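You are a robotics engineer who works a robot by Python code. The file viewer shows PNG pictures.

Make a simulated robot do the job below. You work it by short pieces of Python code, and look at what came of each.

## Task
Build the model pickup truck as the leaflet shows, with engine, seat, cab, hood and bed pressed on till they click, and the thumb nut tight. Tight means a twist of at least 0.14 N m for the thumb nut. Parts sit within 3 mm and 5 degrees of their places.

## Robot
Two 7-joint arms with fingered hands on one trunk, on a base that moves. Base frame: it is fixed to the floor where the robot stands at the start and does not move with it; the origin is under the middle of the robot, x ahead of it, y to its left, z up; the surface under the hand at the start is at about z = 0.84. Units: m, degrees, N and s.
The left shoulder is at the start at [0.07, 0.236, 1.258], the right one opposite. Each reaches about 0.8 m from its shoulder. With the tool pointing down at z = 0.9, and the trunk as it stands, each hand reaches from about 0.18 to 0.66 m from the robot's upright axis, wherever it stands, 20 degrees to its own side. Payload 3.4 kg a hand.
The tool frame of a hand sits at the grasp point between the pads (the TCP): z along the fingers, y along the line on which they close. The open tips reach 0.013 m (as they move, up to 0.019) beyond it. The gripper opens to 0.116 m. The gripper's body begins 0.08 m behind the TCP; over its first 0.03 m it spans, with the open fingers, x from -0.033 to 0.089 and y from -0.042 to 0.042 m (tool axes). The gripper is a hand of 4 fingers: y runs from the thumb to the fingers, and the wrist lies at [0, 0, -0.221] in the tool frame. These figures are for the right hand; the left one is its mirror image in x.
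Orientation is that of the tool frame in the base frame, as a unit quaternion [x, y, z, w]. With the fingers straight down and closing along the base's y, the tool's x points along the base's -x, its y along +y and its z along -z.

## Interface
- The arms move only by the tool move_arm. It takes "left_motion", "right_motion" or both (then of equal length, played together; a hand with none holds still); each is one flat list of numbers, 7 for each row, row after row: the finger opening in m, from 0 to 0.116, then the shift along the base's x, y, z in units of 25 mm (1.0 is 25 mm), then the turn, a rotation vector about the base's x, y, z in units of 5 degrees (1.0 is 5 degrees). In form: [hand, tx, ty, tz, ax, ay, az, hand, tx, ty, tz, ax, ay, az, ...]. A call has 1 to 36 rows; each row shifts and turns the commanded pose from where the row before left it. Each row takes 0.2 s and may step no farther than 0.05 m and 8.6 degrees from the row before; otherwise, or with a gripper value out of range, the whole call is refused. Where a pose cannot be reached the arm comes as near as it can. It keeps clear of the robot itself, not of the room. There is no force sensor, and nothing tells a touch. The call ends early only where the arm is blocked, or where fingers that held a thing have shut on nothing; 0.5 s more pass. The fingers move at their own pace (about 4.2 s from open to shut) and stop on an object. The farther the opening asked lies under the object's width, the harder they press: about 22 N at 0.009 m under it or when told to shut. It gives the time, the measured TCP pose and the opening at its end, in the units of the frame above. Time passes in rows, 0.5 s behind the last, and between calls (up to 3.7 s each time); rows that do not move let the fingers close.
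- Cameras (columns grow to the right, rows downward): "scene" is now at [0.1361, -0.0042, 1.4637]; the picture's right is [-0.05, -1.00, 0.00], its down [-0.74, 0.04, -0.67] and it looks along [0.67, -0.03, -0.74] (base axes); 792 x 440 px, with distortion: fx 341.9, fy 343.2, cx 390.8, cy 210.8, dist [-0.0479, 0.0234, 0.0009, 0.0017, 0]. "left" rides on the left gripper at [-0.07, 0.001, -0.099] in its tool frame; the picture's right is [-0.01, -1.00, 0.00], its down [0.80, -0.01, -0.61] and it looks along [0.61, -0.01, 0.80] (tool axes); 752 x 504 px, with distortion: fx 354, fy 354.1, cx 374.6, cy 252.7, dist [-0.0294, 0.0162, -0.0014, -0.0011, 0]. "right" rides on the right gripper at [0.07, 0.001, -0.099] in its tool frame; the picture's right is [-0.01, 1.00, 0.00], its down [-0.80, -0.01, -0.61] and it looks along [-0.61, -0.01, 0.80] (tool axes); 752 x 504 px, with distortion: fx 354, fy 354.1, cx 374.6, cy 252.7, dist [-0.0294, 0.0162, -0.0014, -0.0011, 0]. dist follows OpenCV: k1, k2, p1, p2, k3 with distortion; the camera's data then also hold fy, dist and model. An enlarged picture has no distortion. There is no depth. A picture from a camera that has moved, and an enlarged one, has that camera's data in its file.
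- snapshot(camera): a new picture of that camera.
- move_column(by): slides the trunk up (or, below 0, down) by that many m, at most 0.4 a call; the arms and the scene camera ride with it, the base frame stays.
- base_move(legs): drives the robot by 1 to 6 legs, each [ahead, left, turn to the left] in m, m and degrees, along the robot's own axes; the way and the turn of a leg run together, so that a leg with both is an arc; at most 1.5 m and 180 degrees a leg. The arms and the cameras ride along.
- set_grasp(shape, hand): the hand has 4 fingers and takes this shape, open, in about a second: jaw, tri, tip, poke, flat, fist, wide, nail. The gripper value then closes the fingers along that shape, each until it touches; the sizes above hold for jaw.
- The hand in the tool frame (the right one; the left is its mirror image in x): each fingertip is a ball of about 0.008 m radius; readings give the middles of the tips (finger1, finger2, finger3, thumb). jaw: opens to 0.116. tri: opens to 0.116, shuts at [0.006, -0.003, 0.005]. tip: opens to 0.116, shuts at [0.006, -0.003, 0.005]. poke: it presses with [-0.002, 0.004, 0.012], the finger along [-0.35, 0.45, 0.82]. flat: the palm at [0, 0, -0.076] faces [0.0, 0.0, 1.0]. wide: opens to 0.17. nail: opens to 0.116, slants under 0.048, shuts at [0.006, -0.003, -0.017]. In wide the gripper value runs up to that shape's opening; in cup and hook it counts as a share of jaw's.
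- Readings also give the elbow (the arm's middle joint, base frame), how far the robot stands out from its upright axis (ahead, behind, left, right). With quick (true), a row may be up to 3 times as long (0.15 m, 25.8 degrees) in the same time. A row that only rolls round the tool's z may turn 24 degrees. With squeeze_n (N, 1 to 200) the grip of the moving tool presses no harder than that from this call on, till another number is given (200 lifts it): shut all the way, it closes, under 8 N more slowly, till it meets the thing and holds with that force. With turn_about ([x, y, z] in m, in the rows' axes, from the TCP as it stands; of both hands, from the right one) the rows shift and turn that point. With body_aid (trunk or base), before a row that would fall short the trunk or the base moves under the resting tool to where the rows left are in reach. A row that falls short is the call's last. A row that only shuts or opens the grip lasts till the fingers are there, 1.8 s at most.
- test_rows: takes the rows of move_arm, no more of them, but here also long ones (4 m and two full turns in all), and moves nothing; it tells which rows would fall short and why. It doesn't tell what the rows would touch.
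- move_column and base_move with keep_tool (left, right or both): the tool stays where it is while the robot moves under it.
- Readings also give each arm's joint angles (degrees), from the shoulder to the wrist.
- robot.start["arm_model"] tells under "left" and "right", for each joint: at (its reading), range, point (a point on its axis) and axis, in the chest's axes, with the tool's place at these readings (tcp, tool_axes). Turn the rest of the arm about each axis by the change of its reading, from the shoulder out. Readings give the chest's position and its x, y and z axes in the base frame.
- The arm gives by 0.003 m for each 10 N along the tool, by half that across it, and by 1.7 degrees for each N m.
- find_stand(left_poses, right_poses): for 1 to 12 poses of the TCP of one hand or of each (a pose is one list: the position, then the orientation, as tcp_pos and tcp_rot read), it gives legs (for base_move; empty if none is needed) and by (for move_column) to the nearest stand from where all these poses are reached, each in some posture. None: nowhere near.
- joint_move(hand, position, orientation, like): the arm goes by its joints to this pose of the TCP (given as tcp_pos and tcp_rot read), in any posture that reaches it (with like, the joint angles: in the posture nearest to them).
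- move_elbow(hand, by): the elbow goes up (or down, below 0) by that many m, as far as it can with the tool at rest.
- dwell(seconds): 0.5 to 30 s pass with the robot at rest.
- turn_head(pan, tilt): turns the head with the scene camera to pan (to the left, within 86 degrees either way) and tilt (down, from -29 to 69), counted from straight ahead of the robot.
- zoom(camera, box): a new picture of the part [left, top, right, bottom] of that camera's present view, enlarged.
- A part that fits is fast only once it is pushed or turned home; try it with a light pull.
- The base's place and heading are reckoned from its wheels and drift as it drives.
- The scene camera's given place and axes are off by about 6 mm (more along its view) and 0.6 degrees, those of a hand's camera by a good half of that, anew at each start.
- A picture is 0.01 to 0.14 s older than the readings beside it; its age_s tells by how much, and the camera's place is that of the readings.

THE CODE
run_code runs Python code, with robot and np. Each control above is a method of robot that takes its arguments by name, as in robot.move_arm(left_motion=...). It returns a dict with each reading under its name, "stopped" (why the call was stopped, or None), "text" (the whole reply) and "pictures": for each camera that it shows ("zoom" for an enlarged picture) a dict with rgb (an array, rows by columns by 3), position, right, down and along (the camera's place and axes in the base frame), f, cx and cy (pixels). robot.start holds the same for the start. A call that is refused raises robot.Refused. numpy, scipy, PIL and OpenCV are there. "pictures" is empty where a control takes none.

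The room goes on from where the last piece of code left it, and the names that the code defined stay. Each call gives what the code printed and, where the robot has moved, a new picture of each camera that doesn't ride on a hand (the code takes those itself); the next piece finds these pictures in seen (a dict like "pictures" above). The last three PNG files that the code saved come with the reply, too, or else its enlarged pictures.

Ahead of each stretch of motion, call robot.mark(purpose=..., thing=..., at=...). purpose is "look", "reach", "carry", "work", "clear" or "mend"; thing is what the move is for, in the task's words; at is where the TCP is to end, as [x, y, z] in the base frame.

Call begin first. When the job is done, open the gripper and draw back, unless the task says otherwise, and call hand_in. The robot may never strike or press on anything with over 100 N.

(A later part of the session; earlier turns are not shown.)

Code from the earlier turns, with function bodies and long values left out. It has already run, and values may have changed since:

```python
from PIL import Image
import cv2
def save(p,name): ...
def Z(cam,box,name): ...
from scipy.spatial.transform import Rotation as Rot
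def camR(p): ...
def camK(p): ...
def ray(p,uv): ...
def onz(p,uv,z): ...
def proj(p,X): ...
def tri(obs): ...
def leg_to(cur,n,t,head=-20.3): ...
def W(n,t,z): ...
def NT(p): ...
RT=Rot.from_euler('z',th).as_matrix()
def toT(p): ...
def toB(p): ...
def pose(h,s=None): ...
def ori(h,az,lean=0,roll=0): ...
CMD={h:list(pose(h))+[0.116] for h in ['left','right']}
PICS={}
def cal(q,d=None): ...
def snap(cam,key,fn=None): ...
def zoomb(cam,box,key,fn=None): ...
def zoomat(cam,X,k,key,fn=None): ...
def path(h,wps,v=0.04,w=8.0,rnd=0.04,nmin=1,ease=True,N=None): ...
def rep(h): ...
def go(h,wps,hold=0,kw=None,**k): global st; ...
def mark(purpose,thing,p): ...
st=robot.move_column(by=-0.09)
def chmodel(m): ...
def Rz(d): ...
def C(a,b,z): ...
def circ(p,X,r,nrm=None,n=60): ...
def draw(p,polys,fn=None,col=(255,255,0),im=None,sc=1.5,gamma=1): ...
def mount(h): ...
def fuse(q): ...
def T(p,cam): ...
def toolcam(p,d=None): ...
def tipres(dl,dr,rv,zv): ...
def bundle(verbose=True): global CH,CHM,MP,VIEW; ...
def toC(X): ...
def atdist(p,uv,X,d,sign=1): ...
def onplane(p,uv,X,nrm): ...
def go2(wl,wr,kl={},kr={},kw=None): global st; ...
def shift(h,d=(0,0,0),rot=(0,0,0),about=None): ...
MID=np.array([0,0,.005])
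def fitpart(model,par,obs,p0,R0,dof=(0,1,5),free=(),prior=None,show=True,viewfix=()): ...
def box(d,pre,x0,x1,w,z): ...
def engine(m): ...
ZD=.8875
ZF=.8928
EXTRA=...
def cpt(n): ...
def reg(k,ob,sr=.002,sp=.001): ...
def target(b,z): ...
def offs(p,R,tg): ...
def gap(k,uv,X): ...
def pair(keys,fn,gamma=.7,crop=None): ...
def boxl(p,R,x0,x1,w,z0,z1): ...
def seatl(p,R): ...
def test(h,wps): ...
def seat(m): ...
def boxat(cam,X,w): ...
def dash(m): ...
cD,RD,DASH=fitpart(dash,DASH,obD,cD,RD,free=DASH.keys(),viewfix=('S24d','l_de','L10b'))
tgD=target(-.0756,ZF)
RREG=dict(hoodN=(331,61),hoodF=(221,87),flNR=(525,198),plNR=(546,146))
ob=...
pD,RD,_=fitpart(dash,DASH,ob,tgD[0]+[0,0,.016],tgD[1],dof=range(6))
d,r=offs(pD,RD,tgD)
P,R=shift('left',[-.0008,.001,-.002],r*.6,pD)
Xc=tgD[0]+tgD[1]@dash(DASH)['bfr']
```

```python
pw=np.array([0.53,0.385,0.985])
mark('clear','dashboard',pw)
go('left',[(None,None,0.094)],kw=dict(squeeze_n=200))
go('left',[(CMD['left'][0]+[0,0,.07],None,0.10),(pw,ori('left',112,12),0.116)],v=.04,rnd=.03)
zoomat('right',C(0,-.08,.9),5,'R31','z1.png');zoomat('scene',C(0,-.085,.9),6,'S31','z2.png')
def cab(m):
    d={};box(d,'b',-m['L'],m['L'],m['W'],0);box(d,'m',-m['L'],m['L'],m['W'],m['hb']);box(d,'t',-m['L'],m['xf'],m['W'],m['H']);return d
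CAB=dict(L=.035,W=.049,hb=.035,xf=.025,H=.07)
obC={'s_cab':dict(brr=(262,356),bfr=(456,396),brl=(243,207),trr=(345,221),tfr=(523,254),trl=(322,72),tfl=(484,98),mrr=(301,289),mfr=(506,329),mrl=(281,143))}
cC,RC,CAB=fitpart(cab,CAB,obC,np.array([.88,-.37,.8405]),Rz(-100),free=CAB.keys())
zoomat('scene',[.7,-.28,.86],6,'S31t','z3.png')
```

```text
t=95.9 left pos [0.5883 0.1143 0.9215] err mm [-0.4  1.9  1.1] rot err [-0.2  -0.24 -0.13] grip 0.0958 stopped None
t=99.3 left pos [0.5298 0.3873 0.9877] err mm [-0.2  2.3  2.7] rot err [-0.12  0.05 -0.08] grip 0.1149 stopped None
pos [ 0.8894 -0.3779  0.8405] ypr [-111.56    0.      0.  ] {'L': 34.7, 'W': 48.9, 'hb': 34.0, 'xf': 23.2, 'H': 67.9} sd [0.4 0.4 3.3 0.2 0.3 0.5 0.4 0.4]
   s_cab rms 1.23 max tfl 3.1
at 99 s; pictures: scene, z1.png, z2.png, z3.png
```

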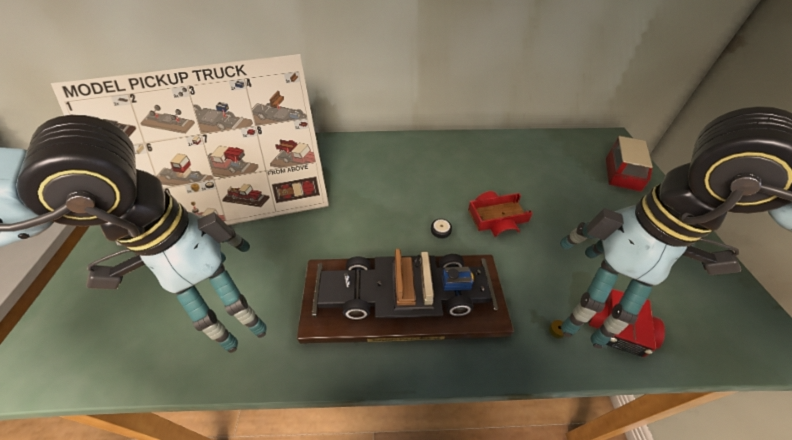

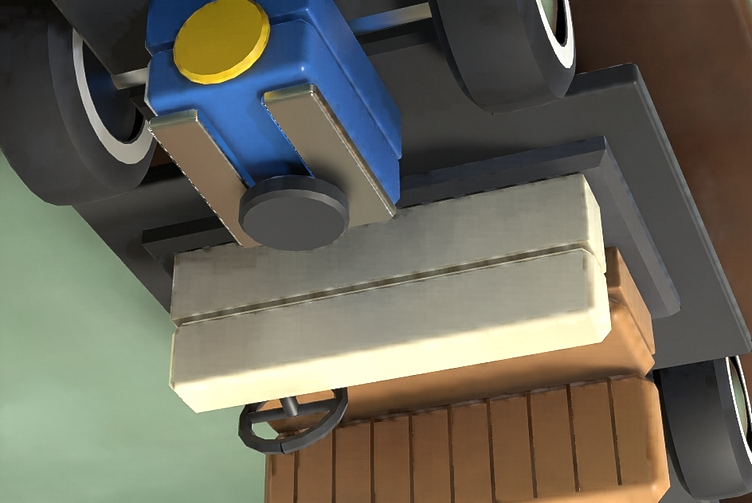

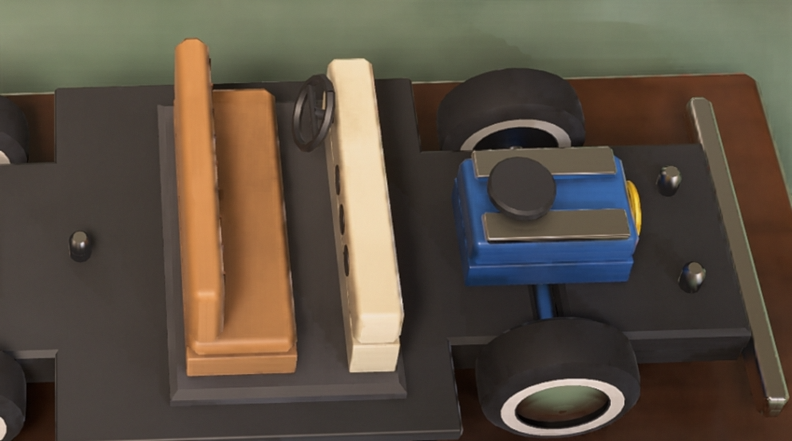

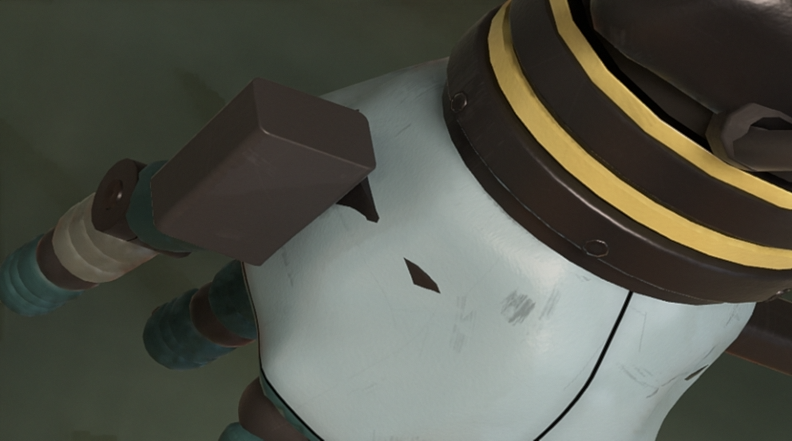

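```python
reg('S31',dict(bed=(80,238),hoodF=(672,172),hoodN=(695,269),flNL=(178,389),flNR=(397,383),flFL=(165,108),plFL=(57,89),plFR=(411,80),plNR=(461,431)))
reg('R31',dict(flNR=(601,166),flNL=(667,316),plNR=(637,70),plFR=(73,205)))
print(toC(tri([(PICS['R31'],(584,173)),(PICS['S31'],(396,370))])[0]))
for uv in [(188,375),(296,372),(350,372),(396,370)]: print(toC(onz(PICS['S31'],uv,ZF)))
for uv in [(468,283),(631,280)]: print(toC(onz(PICS['S31'],uv,ZD)))
ex=np.array([1.,0,0])
print('knuckle .116',onplane(toolcam(PICS['R25']),(678,234),ex*.027,ex),' .096',onplane(toolcam(PICS['L25']),(93,241),-ex*.027,ex),'dip .096',onplane(toolcam(PICS['L25']),(172,207),-ex*.019,ex))
def ps(h,p,R): return [float(x) for x in [*toB(p),*Rot.from_matrix(RT@R).as_quat()]]
yC=Rot.from_matrix(RC).as_euler('ZYX',degrees=True)[0]
r=robot.find_stand(right_poses=[ps('right',cC+[0,0,.035],ori('right',yC)),ps('right',cC+[0,0,.11],ori('right',yC)),ps('right',C(0,-.053,.92),ori('right',270)),ps('right',C(0,-.053,.99),ori('right',270))]);print(r['text'])
print('base front',[onz(PICS['R25'],uv,.3) for uv in[(541,124),(600,112),(641,96)]])
```

```text
S31 reg [ 0.4 -0.3 -0.4 -0.1 -0.2 -0.9] rms 0.68 plFR 1.5
R31 reg [ 1.1  1.2  1.  -0.3  0.4  0.2] rms 4.3 plNR 10.7
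[-0.0403 -0.0812  0.8935]
[-0.0394 -0.0276  0.8928]
[-0.0395 -0.0555  0.8928]
[-0.04   -0.0694  0.8928]
[-0.0398 -0.0813  0.8928]
[-0.0124 -0.1044  0.8875]
[-0.013  -0.1485  0.8875]
knuckle .116 [ 0.027   0.0553 -0.0422]  .096 [-0.027   0.0573 -0.0435] dip .096 [-0.019   0.056  -0.0159]
legs: [[0.15, -0.225, 0.0], [0.0, 0.0, 15.0]]
by: 0.0
base front [array([0.2733, 0.3729, 0.3   ]), array([0.1465, 0.3892, 0.3   ]), array([0.0651, 0.3811, 0.3   ])]
at 99 s; pictures: scene
```

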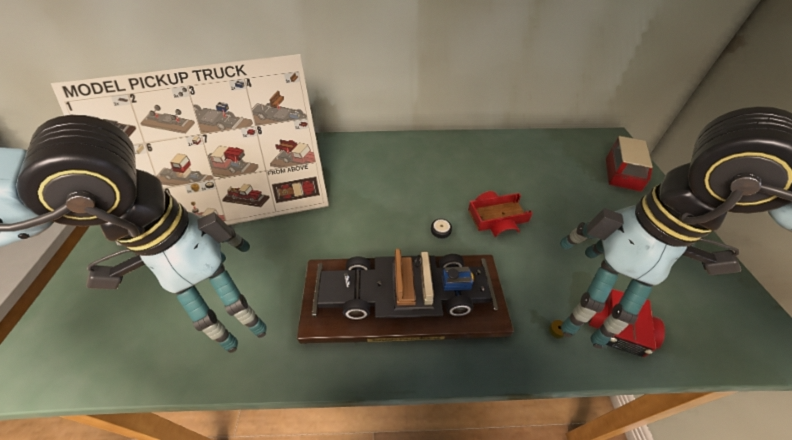

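```python
zoomat('right',C(0,-.137,.895),5.5,'R31e');zoomat('scene',C(-.003,-.135,.895),12,'S31e')
for i,k in enumerate(['R31e','S31e']):
    im=cv2.resize(PICS[k]['rgb'],None,fx=2,fy=2,interpolation=cv2.INTER_CUBIC);Image.fromarray((255*(im/255.)**.6).astype(np.uint8)).save(f'z{i+1}.png')
```

```text
at 99 s; pictures: z1.png, z2.png
```

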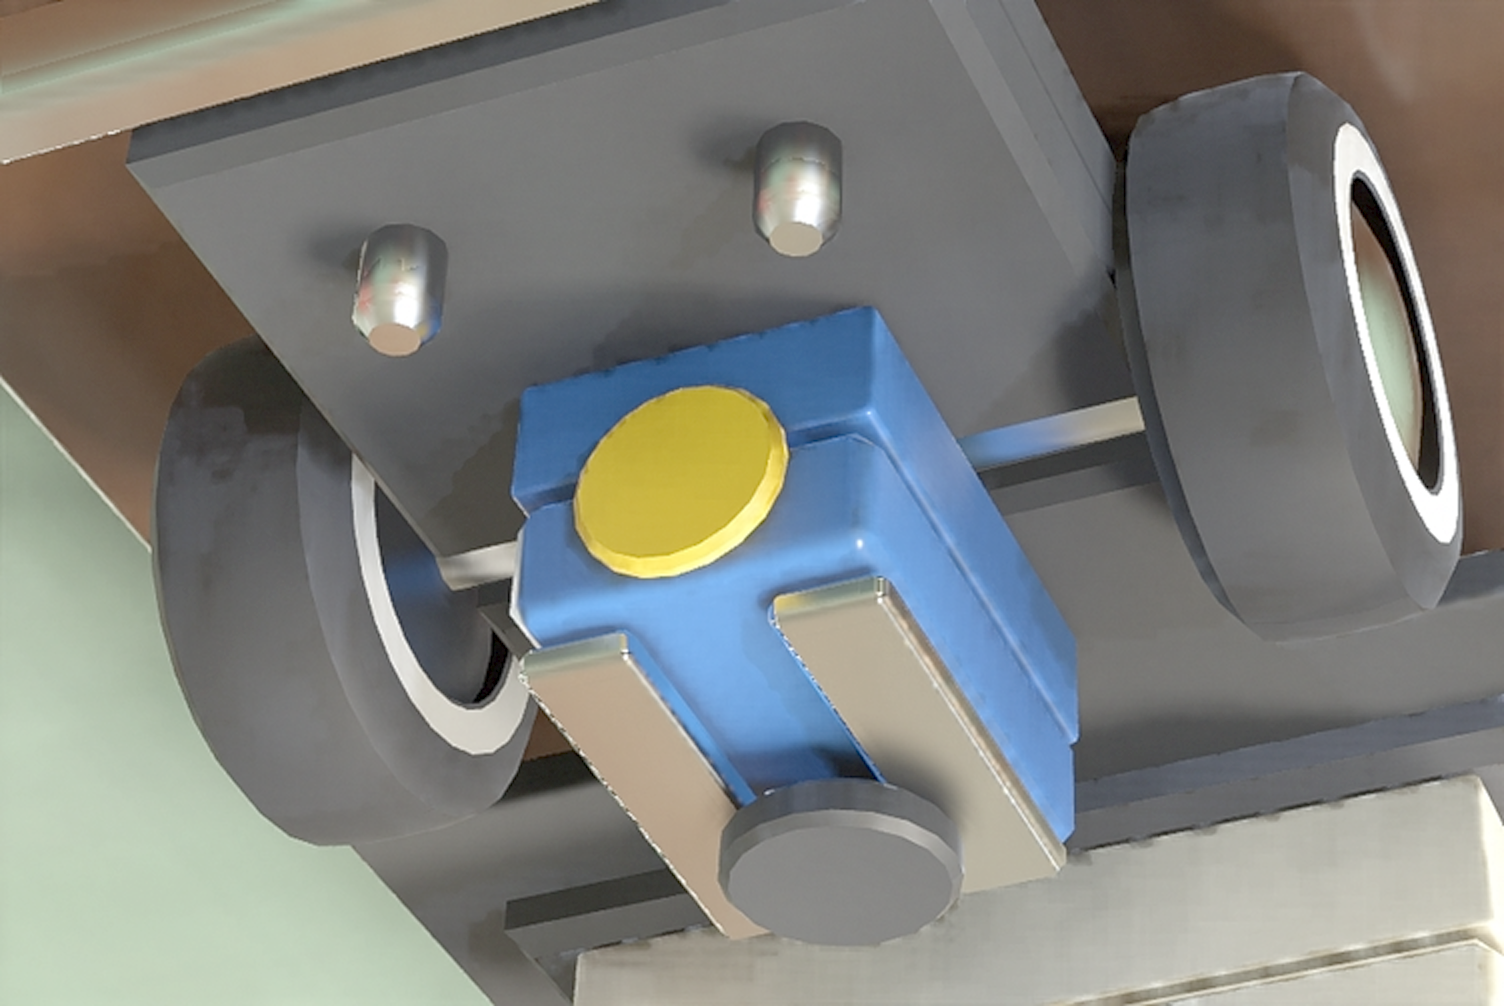

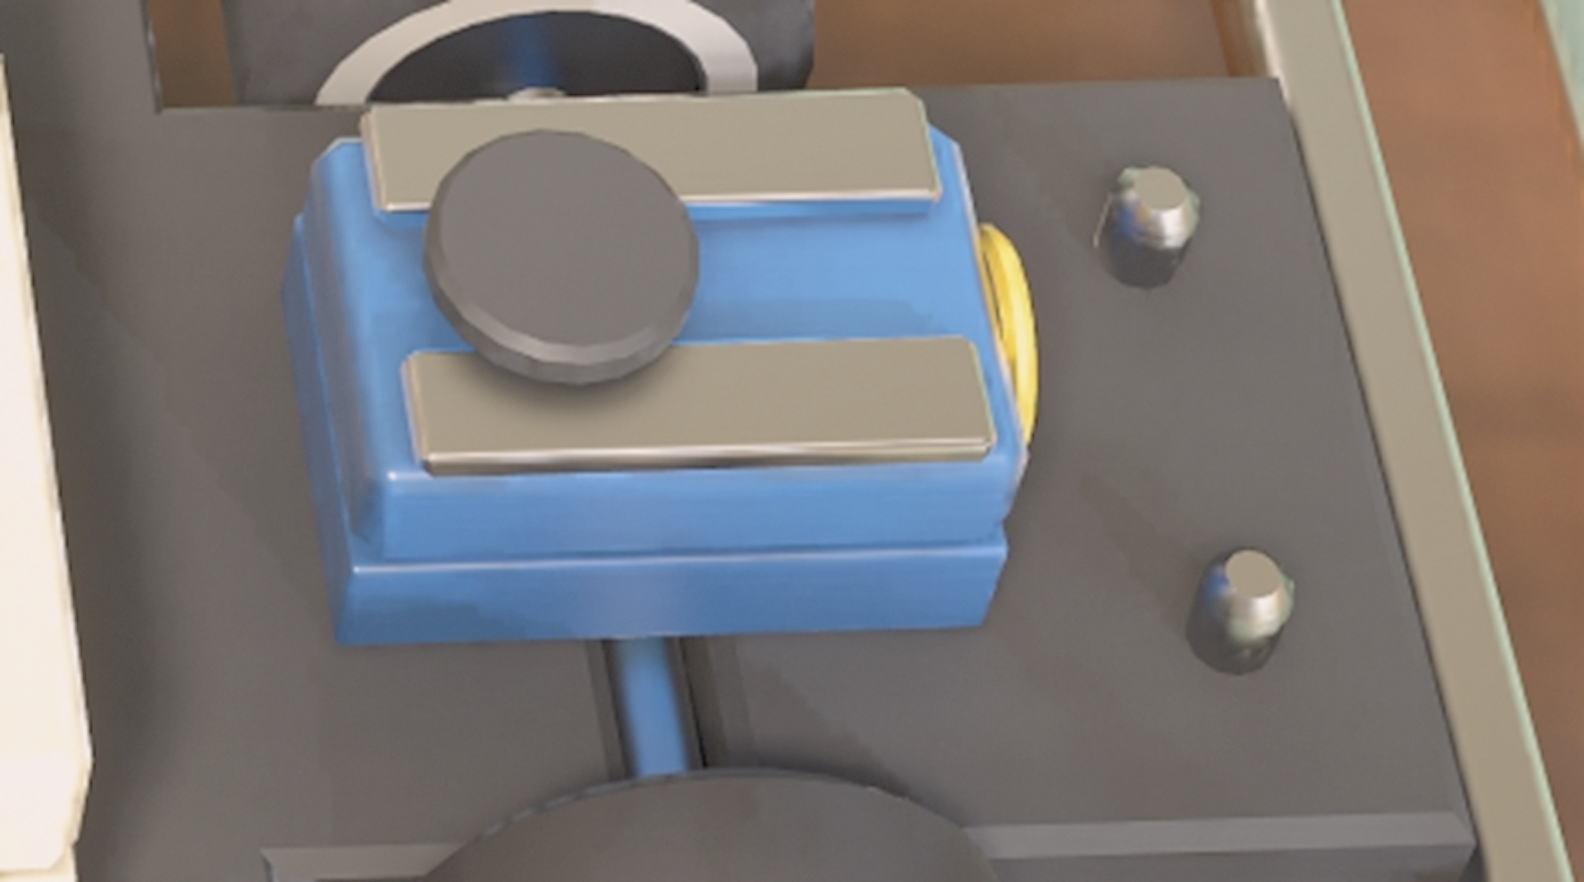

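```python
h2=lambda u:((u[0]+.5)/2-.5,(u[1]+.5)/2-.5)
reg('R31e',dict(hoodN=h2((796,238)),hoodF=h2((394,339)),flFR=h2((530,955))))
for k,a,b in [('deckN',(930,3),(1450,815)),('deckF',(158,185),(1262,82)),('topN',(796,238),(1253,574)),('topF',(394,339),(1163,188)),('baseN',(800,152),(1230,637)),('baseF',(403,254),(1144,250)),('bfr',(874,305),(983,626)),('brr',(1078,640),(336,645)),('tfr',(871,412),(1006,546)),('trr',(1078,738),(353,569)),('ofr',(880,596),(992,443)),('orr',(1062,868),(428,458))]:
    X,e=tri([(PICS['R31e'],h2(a)),(PICS['S31e'],h2(b))]);print(k,(toC(X)*1e3).round(1),round(e[0]*1e3,2))
for uv in [(583,642),(730,638)]: print((toC(onz(PICS['S31e'],h2(uv),ZD))*1e3).round(1))
```

```text
R31e reg [-0.6  1.8 -1.8 -0.2  0.  -0.2] rms 1.08 flFR 2.3
deckN [ -29.2 -175.2  889. ] 0.15
deckF [  28.6 -175.5  887.5] 0.25
topN [ -15.1 -163.8  895.9] 0.04
topF [  14.9 -163.9  896.1] 0.01
baseN [ -15.2 -163.7  888. ] 0.05
baseF [  15.  -164.1  888.4] 0.1
bfr [ -14.  -147.2  888.3] 0.01
brr [ -14.1 -103.4  888.5] 0.07
tfr [ -13.8 -147.1  898.2] 0.18
trr [ -13.9 -103.5  897.9] 0.17
ofr [ -13.6 -143.8  911.6] 0.04
orr [ -13.6 -106.8  911.5] 0.09
[ -13.8 -120.2  887.5]
[ -13.9 -130.2  887.5]
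at 99 s; pictures: none, as the robot has not moved
```

```python
Rg=ori('right',yC,0);pg=cC+RC@[-.003,0,.049]-Rg@MID
def drive(n,t,head=-19.8,**kw):
    global st
    old={h:pose(h) for h in CMD};b0=st['robot x, y, heading']
    st=robot.base_move(legs=[leg_to(b0,n,t,head)],**kw);b1=st['robot x, y, heading']
    print(st['stopped'],toT([*b0[:2],0]),toT([*b1[:2],0]),b1[2],st['stands out'])
    for h in CMD:
        f=snap(h,'tmp');CMD[h][0]=f['tp'].copy();CMD[h][1]=f['tR'].copy();rep(h)
print(st['stands out'])
mark('reach','cab',pg)
drive(.262,-.02)
zoomat('scene',cC+[0,0,.03],5,'S32','z1.png');snap('right','R32','z2.png');snap('left','L32','z3.png')
test('right',[(pg+[0,0,.05],Rg,None),(pg,None,None),(pg+[0,0,.12],None,None)])
```

```text
[0.438, 0.263, 0.551, 0.574]
None [0.173  0.1982 0.    ] [ 0.266  -0.0258  0.    ] -19.9 [0.438, 0.263, 0.551, 0.573]
t=101.7 left pos [0.6189 0.163  0.9859] err mm [-0.3 -0.6  0.5] rot err [-0.04  0.02  0.07] grip 0.1149 stopped None
t=101.7 right pos [ 0.6093 -0.2851  0.9844] err mm [ 0.1 -0.2 -0.1] rot err [-0.   -0.05  0.  ] grip 0.1154 stopped None
every row is in reach
right fingertips at the last pose, as now bent (base frame): [[0.643, -0.631, 1.01], [0.669, -0.603, 1.01], [0.767, -0.691, 1.01], [0.742, -0.719, 1.01]]
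at 102 s; pictures: scene, z1.png, z2.png, z3.png
```

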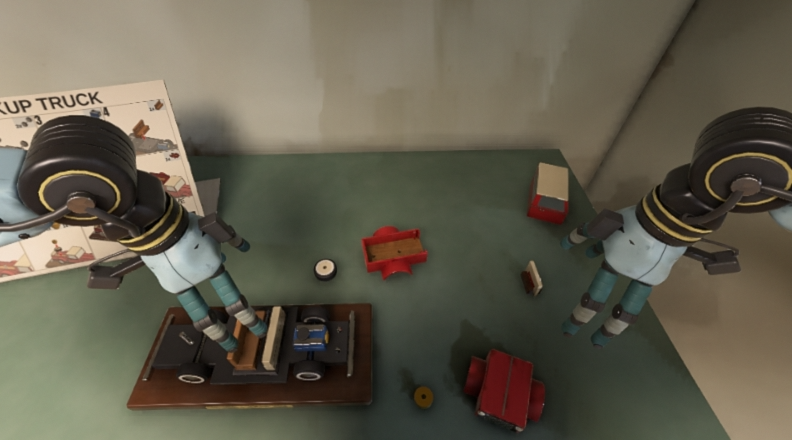

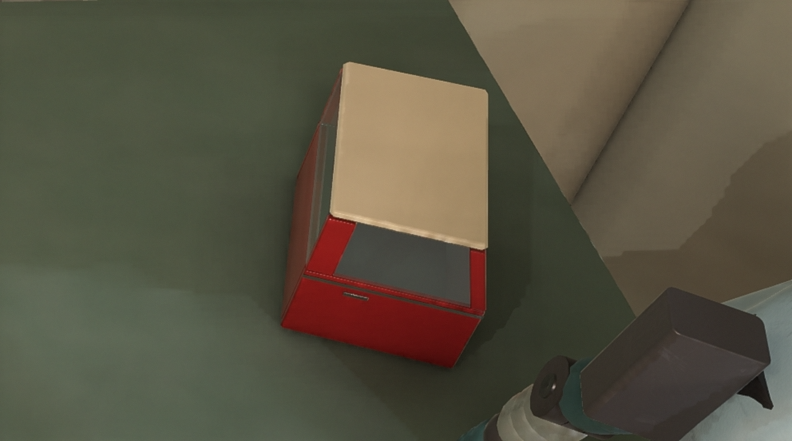

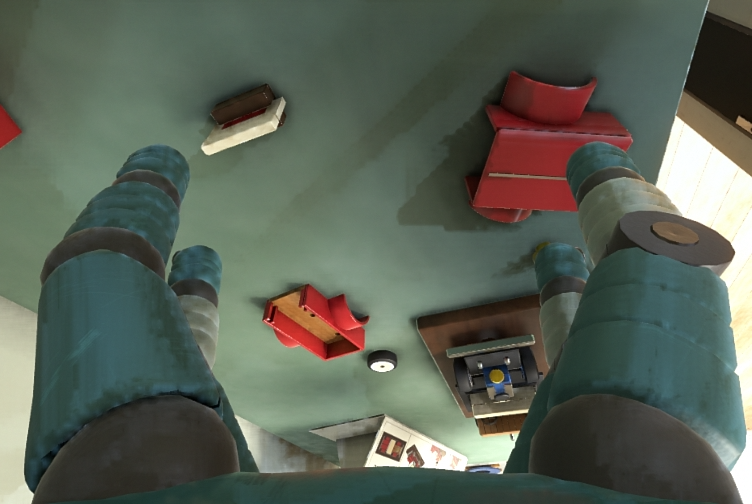

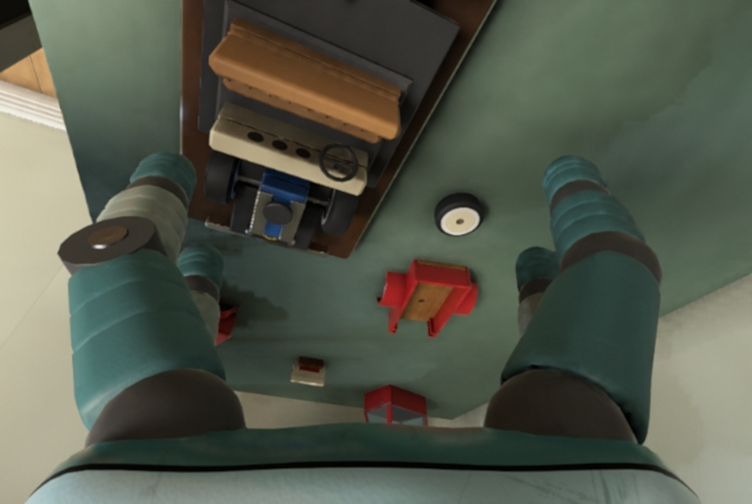

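```python
for nm,X,ks,kr,kl in [('tail',[.70,-.275,.86],6,5,6),('bed',[.755,-.04,.855],6,5,5),('hood',[.52,-.19,.86],4.5,3,0),('spare',[.72,.085,.85],6,6,6),('nut',[.51,-.07,.85],6,0,0)]:
    for c,k in [('scene',ks),('right',kr),('left',kl)]:
        if k: zoomat(c,np.array(X),k,c[0].upper()+'32'+nm)
zoomat('scene',C(0,-.04,.89),3.2,'S32ch')
obC2={'S32':dict(brr=(282,326),bfr=(454,367),trr=(331,212),tfr=(486,246),trl=(345,62),tfl=(487,90),mrr=(304,271),mfr=(485,312),mrl=(321,124))}
cC,RC,_=fitpart(cab,CAB,obC2,cC,RC)
yC=Rot.from_matrix(RC).as_euler('ZYX',degrees=True)[0]
Rg=ori('right',yC,0);pg=cC+RC@[-.003,0,.049]-Rg@MID
mark('reach','cab',pg)
go('right',[(pg+[0,0,.085],Rg,None),(pg+[0,0,.04],None,None)],v=.035,rnd=.03)
print(st['right_joint angles'])
snap('right','R33','z1.png');zoomat('scene',cC+[0,0,.04],5,'S33','z2.png')
```

```text
pos [ 0.89   -0.3793  0.8405] ypr [-111.26    0.      0.  ] {} sd [0.3 0.2 3.3]
   S32 rms 0.9 max mrl 2.6
t=104.7 right pos [ 0.8911 -0.3772  0.9348] err mm [ 0.  -0.6  0.3] rot err [ 0.08 -0.08  0.34] grip 0.1154 stopped None
[82.9, 31.4, -72.1, 37.7, -104.9, 93.4, 26.4]
at 105 s; pictures: scene, z1.png, z2.png
```

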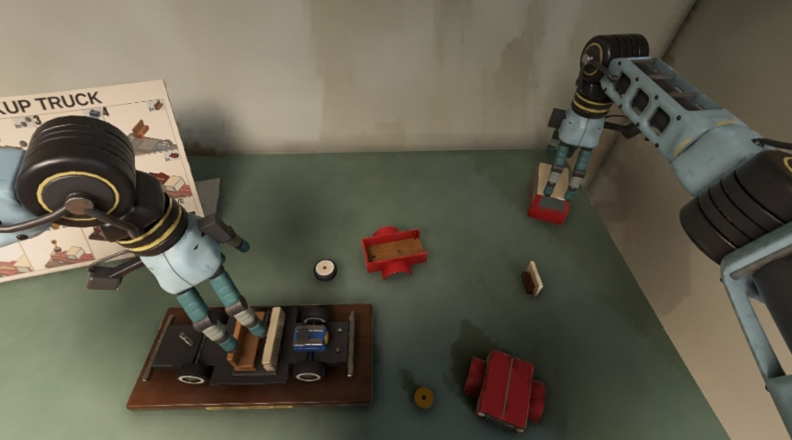

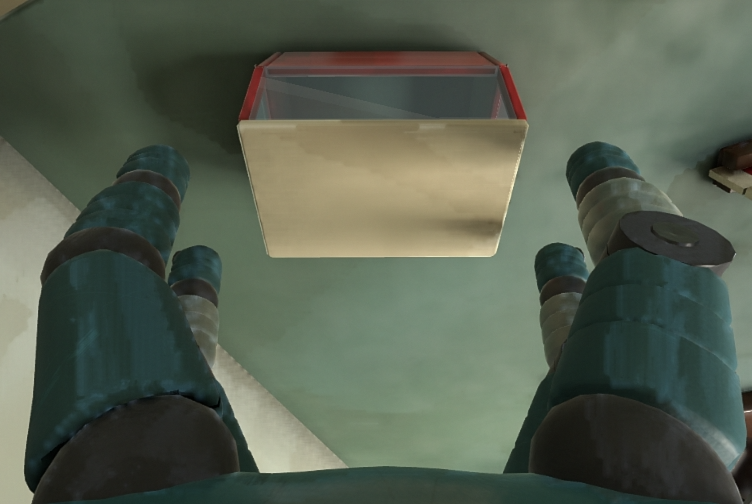

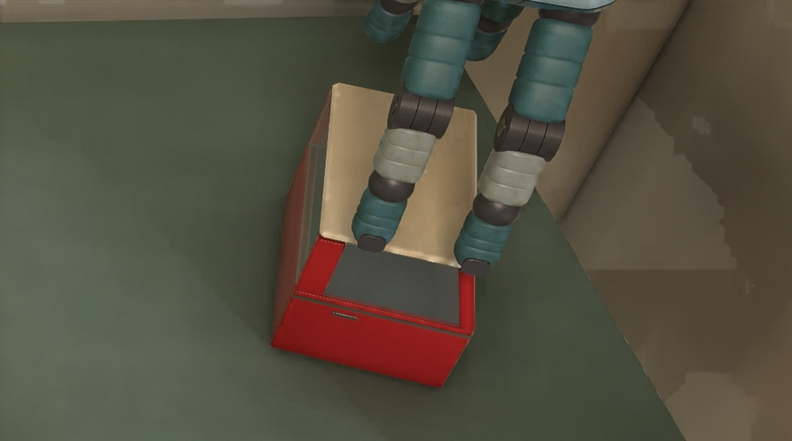

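```python
p=zoomb('right',[205,35,560,273],'R33z');draw(p,[[cC+RC@v] for v in cab(CAB).values()],'z1.png',sc=2,gamma=.7)
```

```text
at 105 s; pictures: z1.png
```

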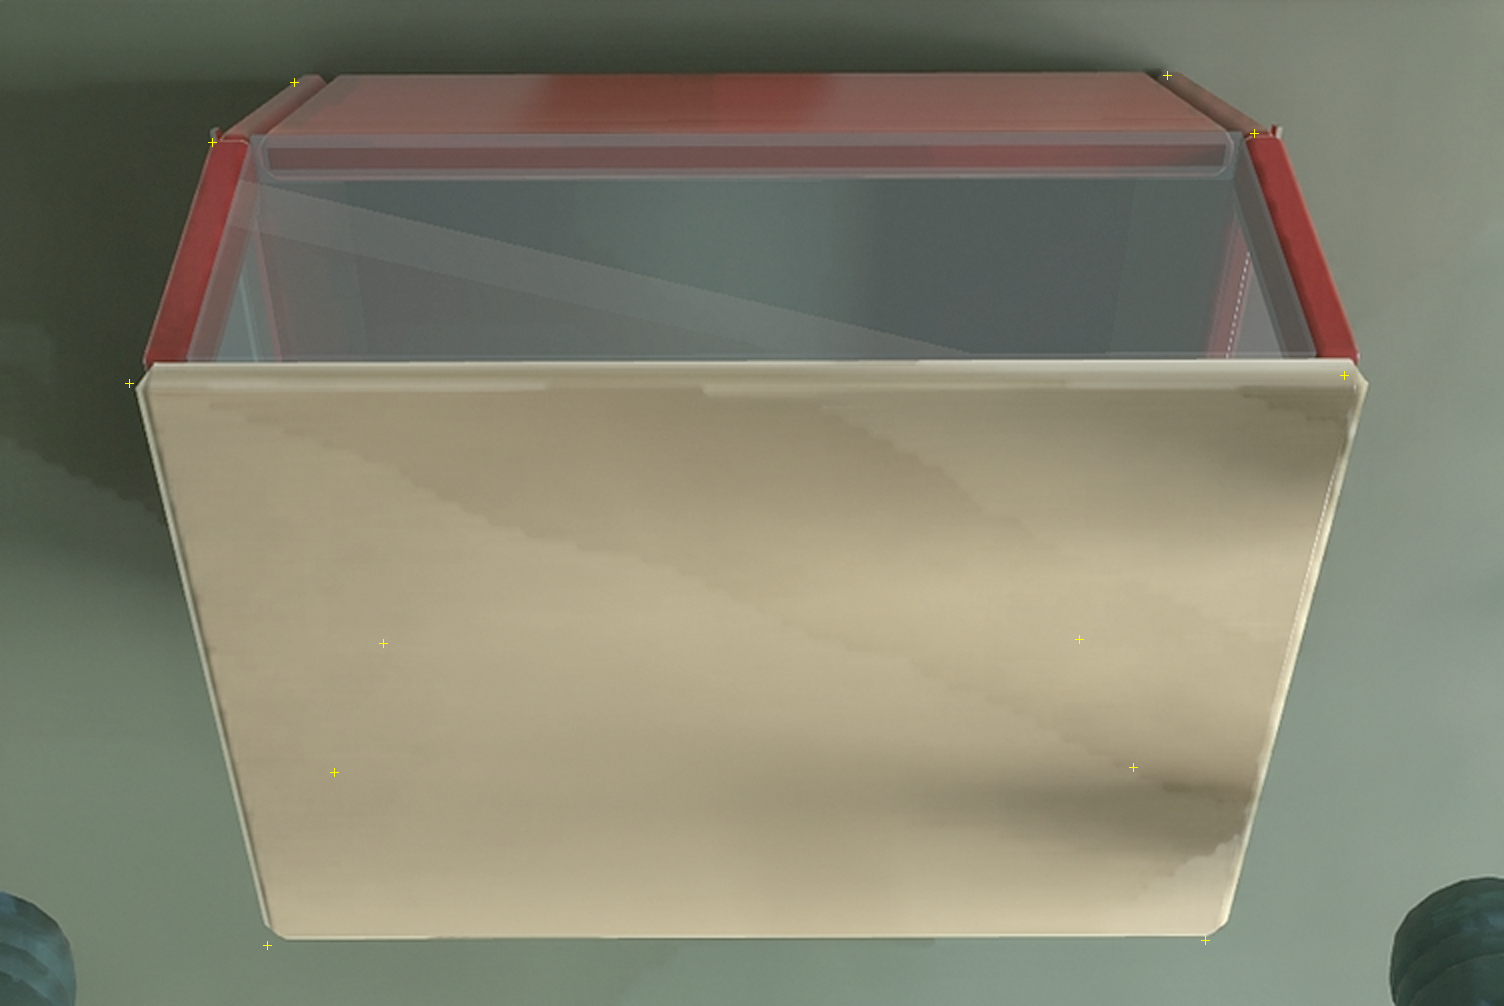

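```python
obC2['R33z']={k:h2(v) for k,v in dict(tfl=(137,385),tfr=(1367,382),trl=(270,938),trr=(1224,934),bfl=(302,74),bfr=(1180,71),mfl=(218,140),mfr=(1275,135)).items()}
cC,RC,CAB=fitpart(cab,CAB,obC2,cC,RC,free=CAB.keys(),viewfix=('S32',))
yC=Rot.from_matrix(RC).as_euler('ZYX',degrees=True)[0]
mid=p['tp']+p['tR']@MID;print(RC.T@(mid-cC));r=Rot.from_matrix(ori('right',yC,0)@p['tR'].T).as_rotvec(degrees=True);print(r)
pg,Rg=shift('right',cC+RC@[-.002,0,.048]-mid,r,mid)
go('right',[(pg+[0,0,.025],Rg,None),(pg,None,None)],v=.012,rnd=.005)
go('right',[(None,None,0.087)],hold=2)
print(st['right_fingertips'])
snap('right','R34','z1.png');zoomat('scene',cC+[0,0,.04],5,'S34','z2.png')
```

```text
pos [ 0.8887 -0.3794  0.8405] ypr [-111.42    0.      0.  ] {'L': 34.5, 'W': 49.3, 'hb': 34.5, 'xf': 22.5, 'H': 68.3} sd [0.1 0.2 1.5 0.1 0.1 0.5 0.2 0.4 0.6 0.5 0.6]
   S32 rms 1.32 max mrl 3.7
   R33z rms 1.08 max bfl 1.9
[-0.0034  0.0018  0.0888]
[-0.0875  0.0564 -0.4013]
t=106.6 right pos [ 0.8897 -0.3767  0.8952] err mm [0.7 0.4 1.5] rot err [ 0.09 -0.06  0.12] grip 0.1154 stopped None
t=107.8 right pos [ 0.8896 -0.3767  0.8948] err mm [0.7 0.5 1.1] rot err [ 0.09 -0.06  0.12] grip 0.1014 stopped None
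[[0.0191, 0.057, 0.0066], [-0.0188, 0.057, 0.0052], [-0.0192, -0.0558, 0.0062], [0.0186, -0.0558, 0.0053]]
at 108 s; pictures: scene, z1.png, z2.png
```

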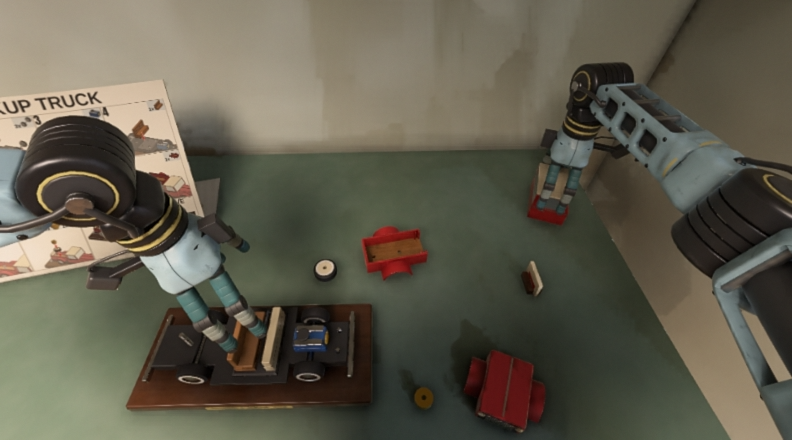

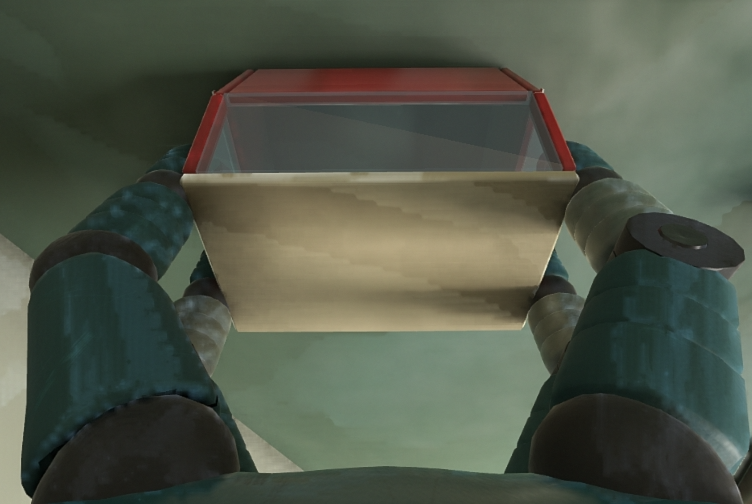

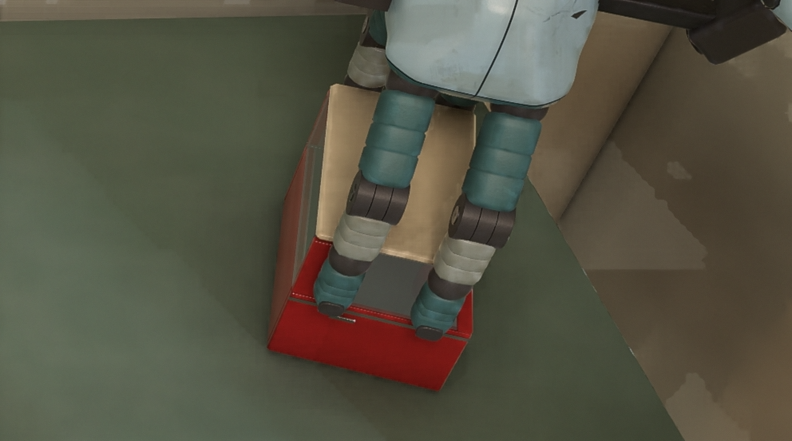

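```python
mark('carry','cab',C(0,-.051,.941))
go('right',[(pg+[0,0,.07],None,None),([.80,-.29,1.012],ori('right',262,0),None)],v=.022,rnd=.04)
print(st['right_fingertips'])
snap('right','R35');pair(['R34','R35'],'z1.png')
```

```text
t=110.5 right pos [ 0.801  -0.2902  1.0143] err mm [ 1.  -0.2  2.3] rot err [-0.25  0.05  0.05] grip 0.1014 stopped None
[[0.0191, 0.057, 0.0066], [-0.0188, 0.057, 0.0052], [-0.0192, -0.0558, 0.0062], [0.0186, -0.0558, 0.0053]]
at 111 s; pictures: scene, z1.png
```

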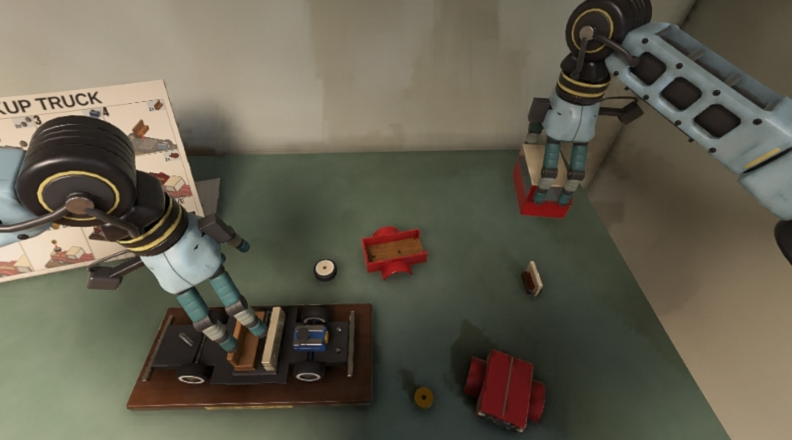

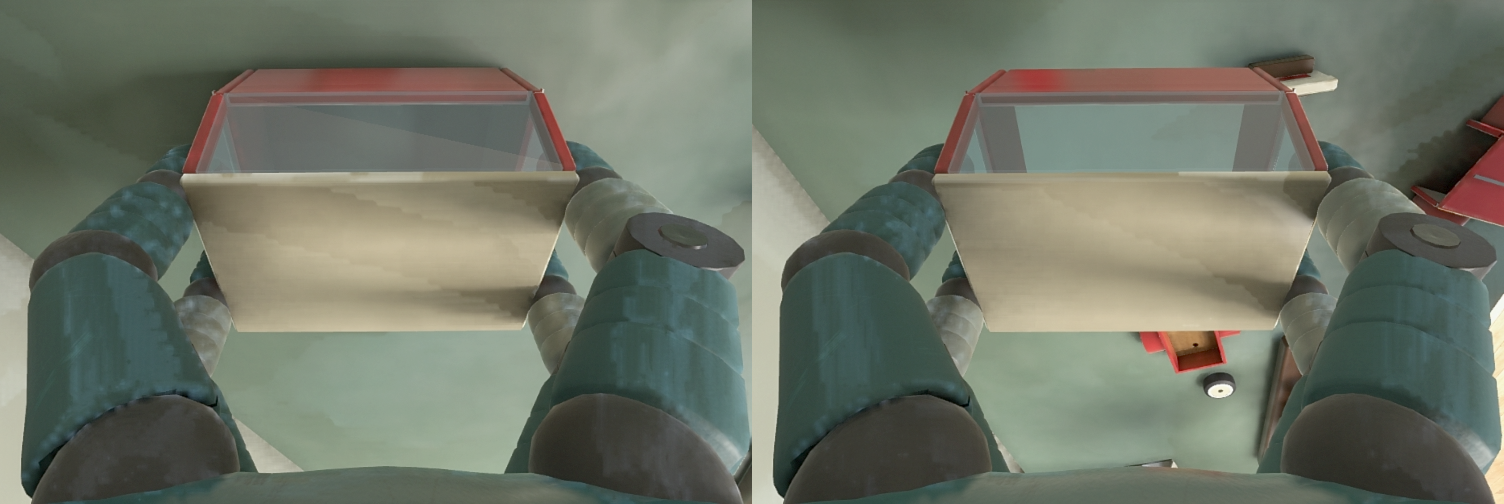

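```python
drive(.178,.19)
zoomat('scene',C(0,-.04,.89),4,'S36','z1.png');zoomat('left',C(0,-.02,.9),3.3,'L36','z2.png');snap('right','R36','z3.png')
```

```text
None [ 0.266  -0.0258  0.    ] [0.1696 0.1901 0.    ] -19.9 [0.608, 0.263, 0.551, 0.488]
t=113.0 left pos [0.5299 0.3762 0.9853] err mm [-0.7 -0.1  0.4] rot err [-0.01  0.05 -0.03] grip 0.1149 stopped None
t=113.0 right pos [ 0.7109 -0.0774  1.0124] err mm [ 0.4 -0.1 -0.4] rot err [-0.01 -0.05  0.03] grip 0.1014 stopped None
at 113 s; pictures: scene, z1.png, z2.png, z3.png
```

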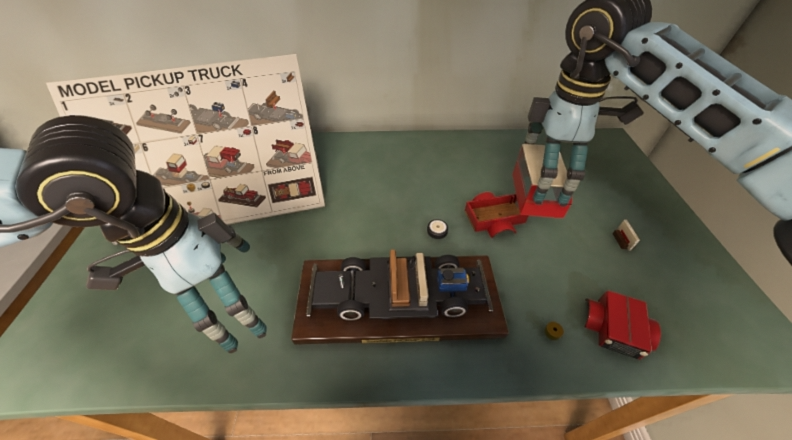

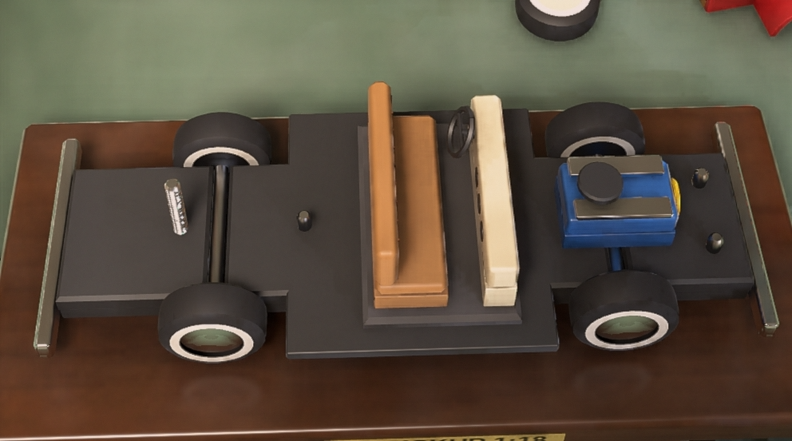

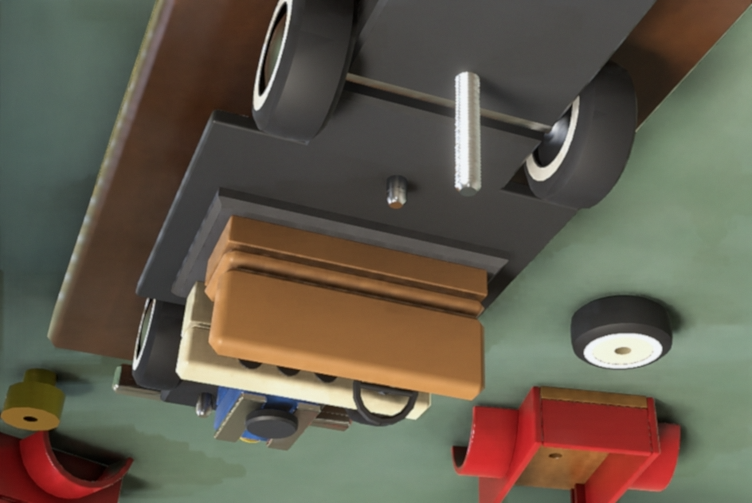

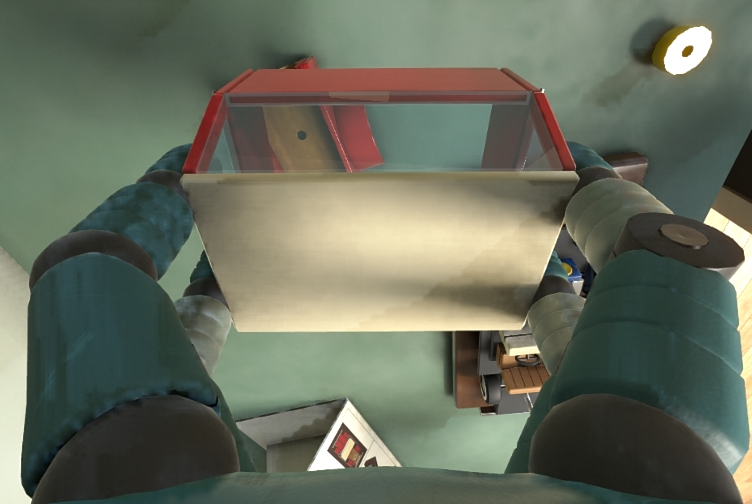

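```python
def relocate(obs):
    global CH
    M=dict(CHM);M.update({k:np.array(v) for k,v in EXTRA.items()})
    p,R,_=fitpart(lambda m:M,{},obs,np.array([CH[0],CH[1],0]),Rz(CH[2]),viewfix=tuple(obs))
    new=np.array([p[0],p[1],Rot.from_matrix(R).as_euler('ZYX',degrees=True)[0]]);print('shift',new-CH);CH=new
SREG=dict(screw=(172,185),bed=(305,215),hoodF=(704,171),hoodN=(718,236),flNL=(368,317),flNR=(514,313),flFL=(363,128),plFL=(289,115),plFR=(527,109),plNL=(287,352),plNR=(558,344),rsFL=(76,171),rsNL=(60,296))
LREG=dict(screw=(468,190),bed=(396,205),flNL=(222,207),flFL=(505,270),plNL=(215,117),plNR=(137,293),plFL=(581,210))
relocate({'S36':SREG,'L36':LREG})
ZD=.8878
tgC=target(-.0532,ZD);Rp=ori('right',270+CH[2],0);pp=tgC[0]+tgC[1]@[-.002,0,.048]-Rp@MID
go('right',[(pp+[0,0,.072],Rp,None),(pp+[0,0,.052],None,None)],v=.03,rnd=.01)
zoomb('right',[170,0,590,281],'R37','z1.png');zoomat('scene',C(0,-.05,.93),4,'S37','z2.png');zoomat('left',C(0,-.02,.935),2.6,'L37','z3.png')
```

```text
pos [0.5871 0.203  0.    ] ypr [-0.31  0.    0.  ] {} sd [0.6 0.7 1.5 0.6 0.7 0.5 0.6 0.7 0.4]
   S36 rms 0.89 max flNR 2.0
   L36 rms 1.74 max plNL 3.6
shift [-0.001  -0.0017 -0.2008]
t=116.3 right pos [0.5875 0.1523 0.9944] err mm [0.6 0.4 1.6] rot err [-0.07 -0.09  0.24] grip 0.1014 stopped None
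at 116 s; pictures: scene, z1.png, z2.png, z3.png
```

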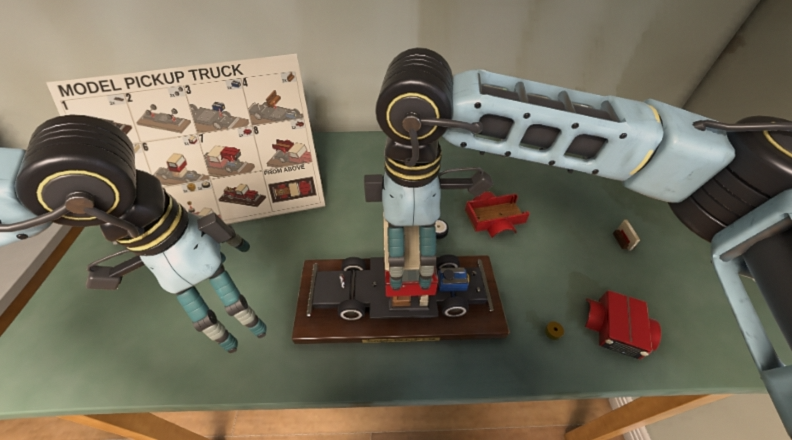

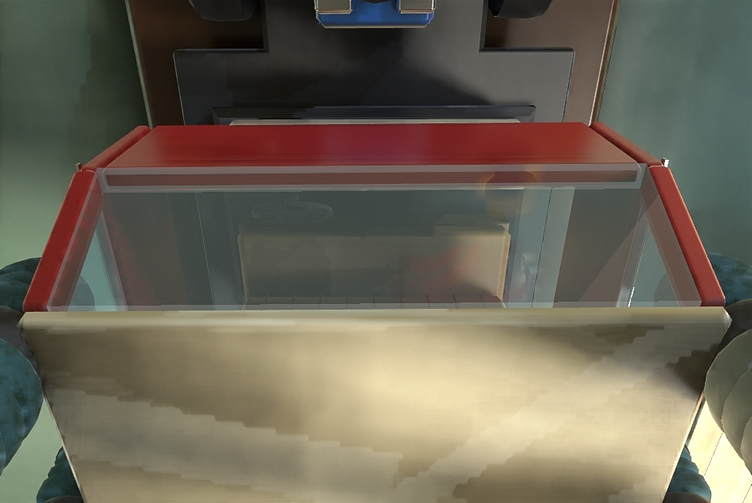

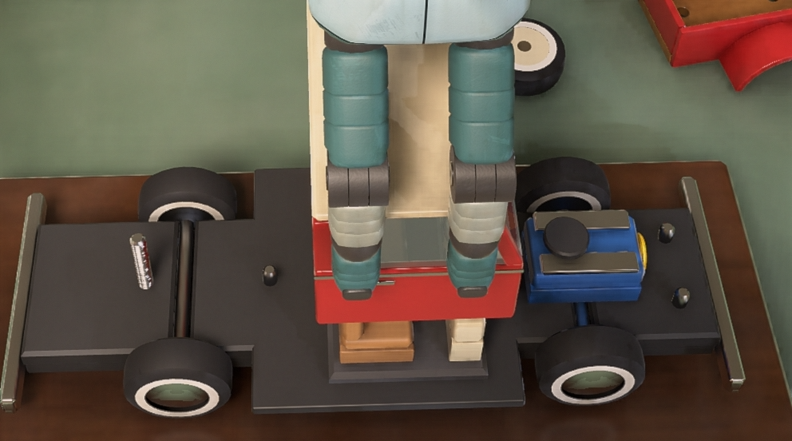

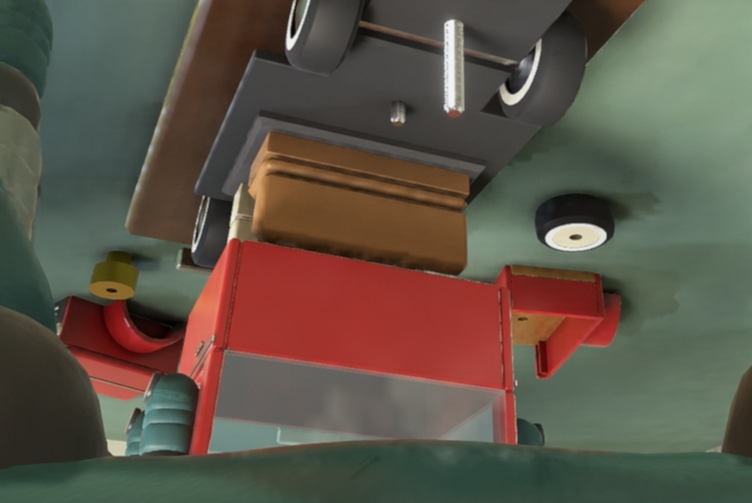

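```python
reg('R37',dict(plFR=(175,52),plNR=(574,51),icFR=(268,51),icNR=(480,50),flFR=(219,117),flNR=(529,116)))
reg('S37',dict(screw=(137,240),bed=(269,269),hoodF=(669,226),hoodN=(684,291),flNL=(334,372),flNR=(480,368),plFL=(254,170),plNL=(252,407),plNR=(524,399),rsFL=(40,226),rsNL=(25,350)))
reg('L37',dict(screw=(454,114),bed=(398,124),flNL=(261,127),flFL=(484,175),plNL=(256,56),plNR=(194,193),plFL=(543,128)))
ob={'R37':dict(bfl=(140,126),bfr=(600,122),mfl=(80,169),mfr=(663,164),tfl=(19,326),tfr=(731,321)),
'S37':dict(brr=(317,323),bfr=(513,316),mrr=(315,272),mfr=(522,265),trr=(312,215)),
'L37':dict(brr=(234,238),brl=(510,289),mrr=(212,346),mrl=(514,389))}
pC,RC,_=fitpart(cab,CAB,ob,tgC[0]+[0,0,.05],tgC[1],dof=range(6));d,r=offs(pC,RC,tgC)
if np.abs(d[:2]).max()<.003 and np.abs(r).max()<1.5:
    P,R=shift('right',[d[0],d[1],-.005],r,pC)
    go('right',[(P,R,None),(P+[0,0,d[2]+.005+.008],None,None)],v=.008,rnd=.002)
    zoomb('right',[170,0,590,281],'R38','z1.png');zoomat('scene',C(0,-.05,.9),5,'S38','z2.png');zoomat('left',C(0,-.01,.905),3.6,'L38','z3.png')
```

```text
R37 reg [-0.3  0.3 -1.8 -0.6 -0.   0.9] rms 0.78 plNR 1.6
S37 reg [ 0.1 -0.   0.7 -0.1  0.   0.2] rms 0.88 screw 2.1
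L37 reg [ 0.6  0.2 -1.6  0.7 -0.1  1.3] rms 1.46 flFL 3.3
pos [0.5881 0.1495 0.9408] ypr [-90.24  -0.77   0.21] {} sd [0.1 0.1 0.1 2.3 2.6 1.6]
   R37 rms 1.03 max bfr 2.2
   S37 rms 0.78 max trr 2.1
   L37 rms 1.27 max mrr 2.7
to go mm [ -1.22   0.37 -53.  ] deg [ 0.77  0.2  -0.07]
t=118.3 right pos [0.5861 0.1504 0.9474] err mm [ 0.3 -1.1 -0.4] rot err [-0.17 -0.34 -0.1 ] grip 0.1014 stopped None
at 118 s; pictures: scene, z1.png, z2.png, z3.png
```

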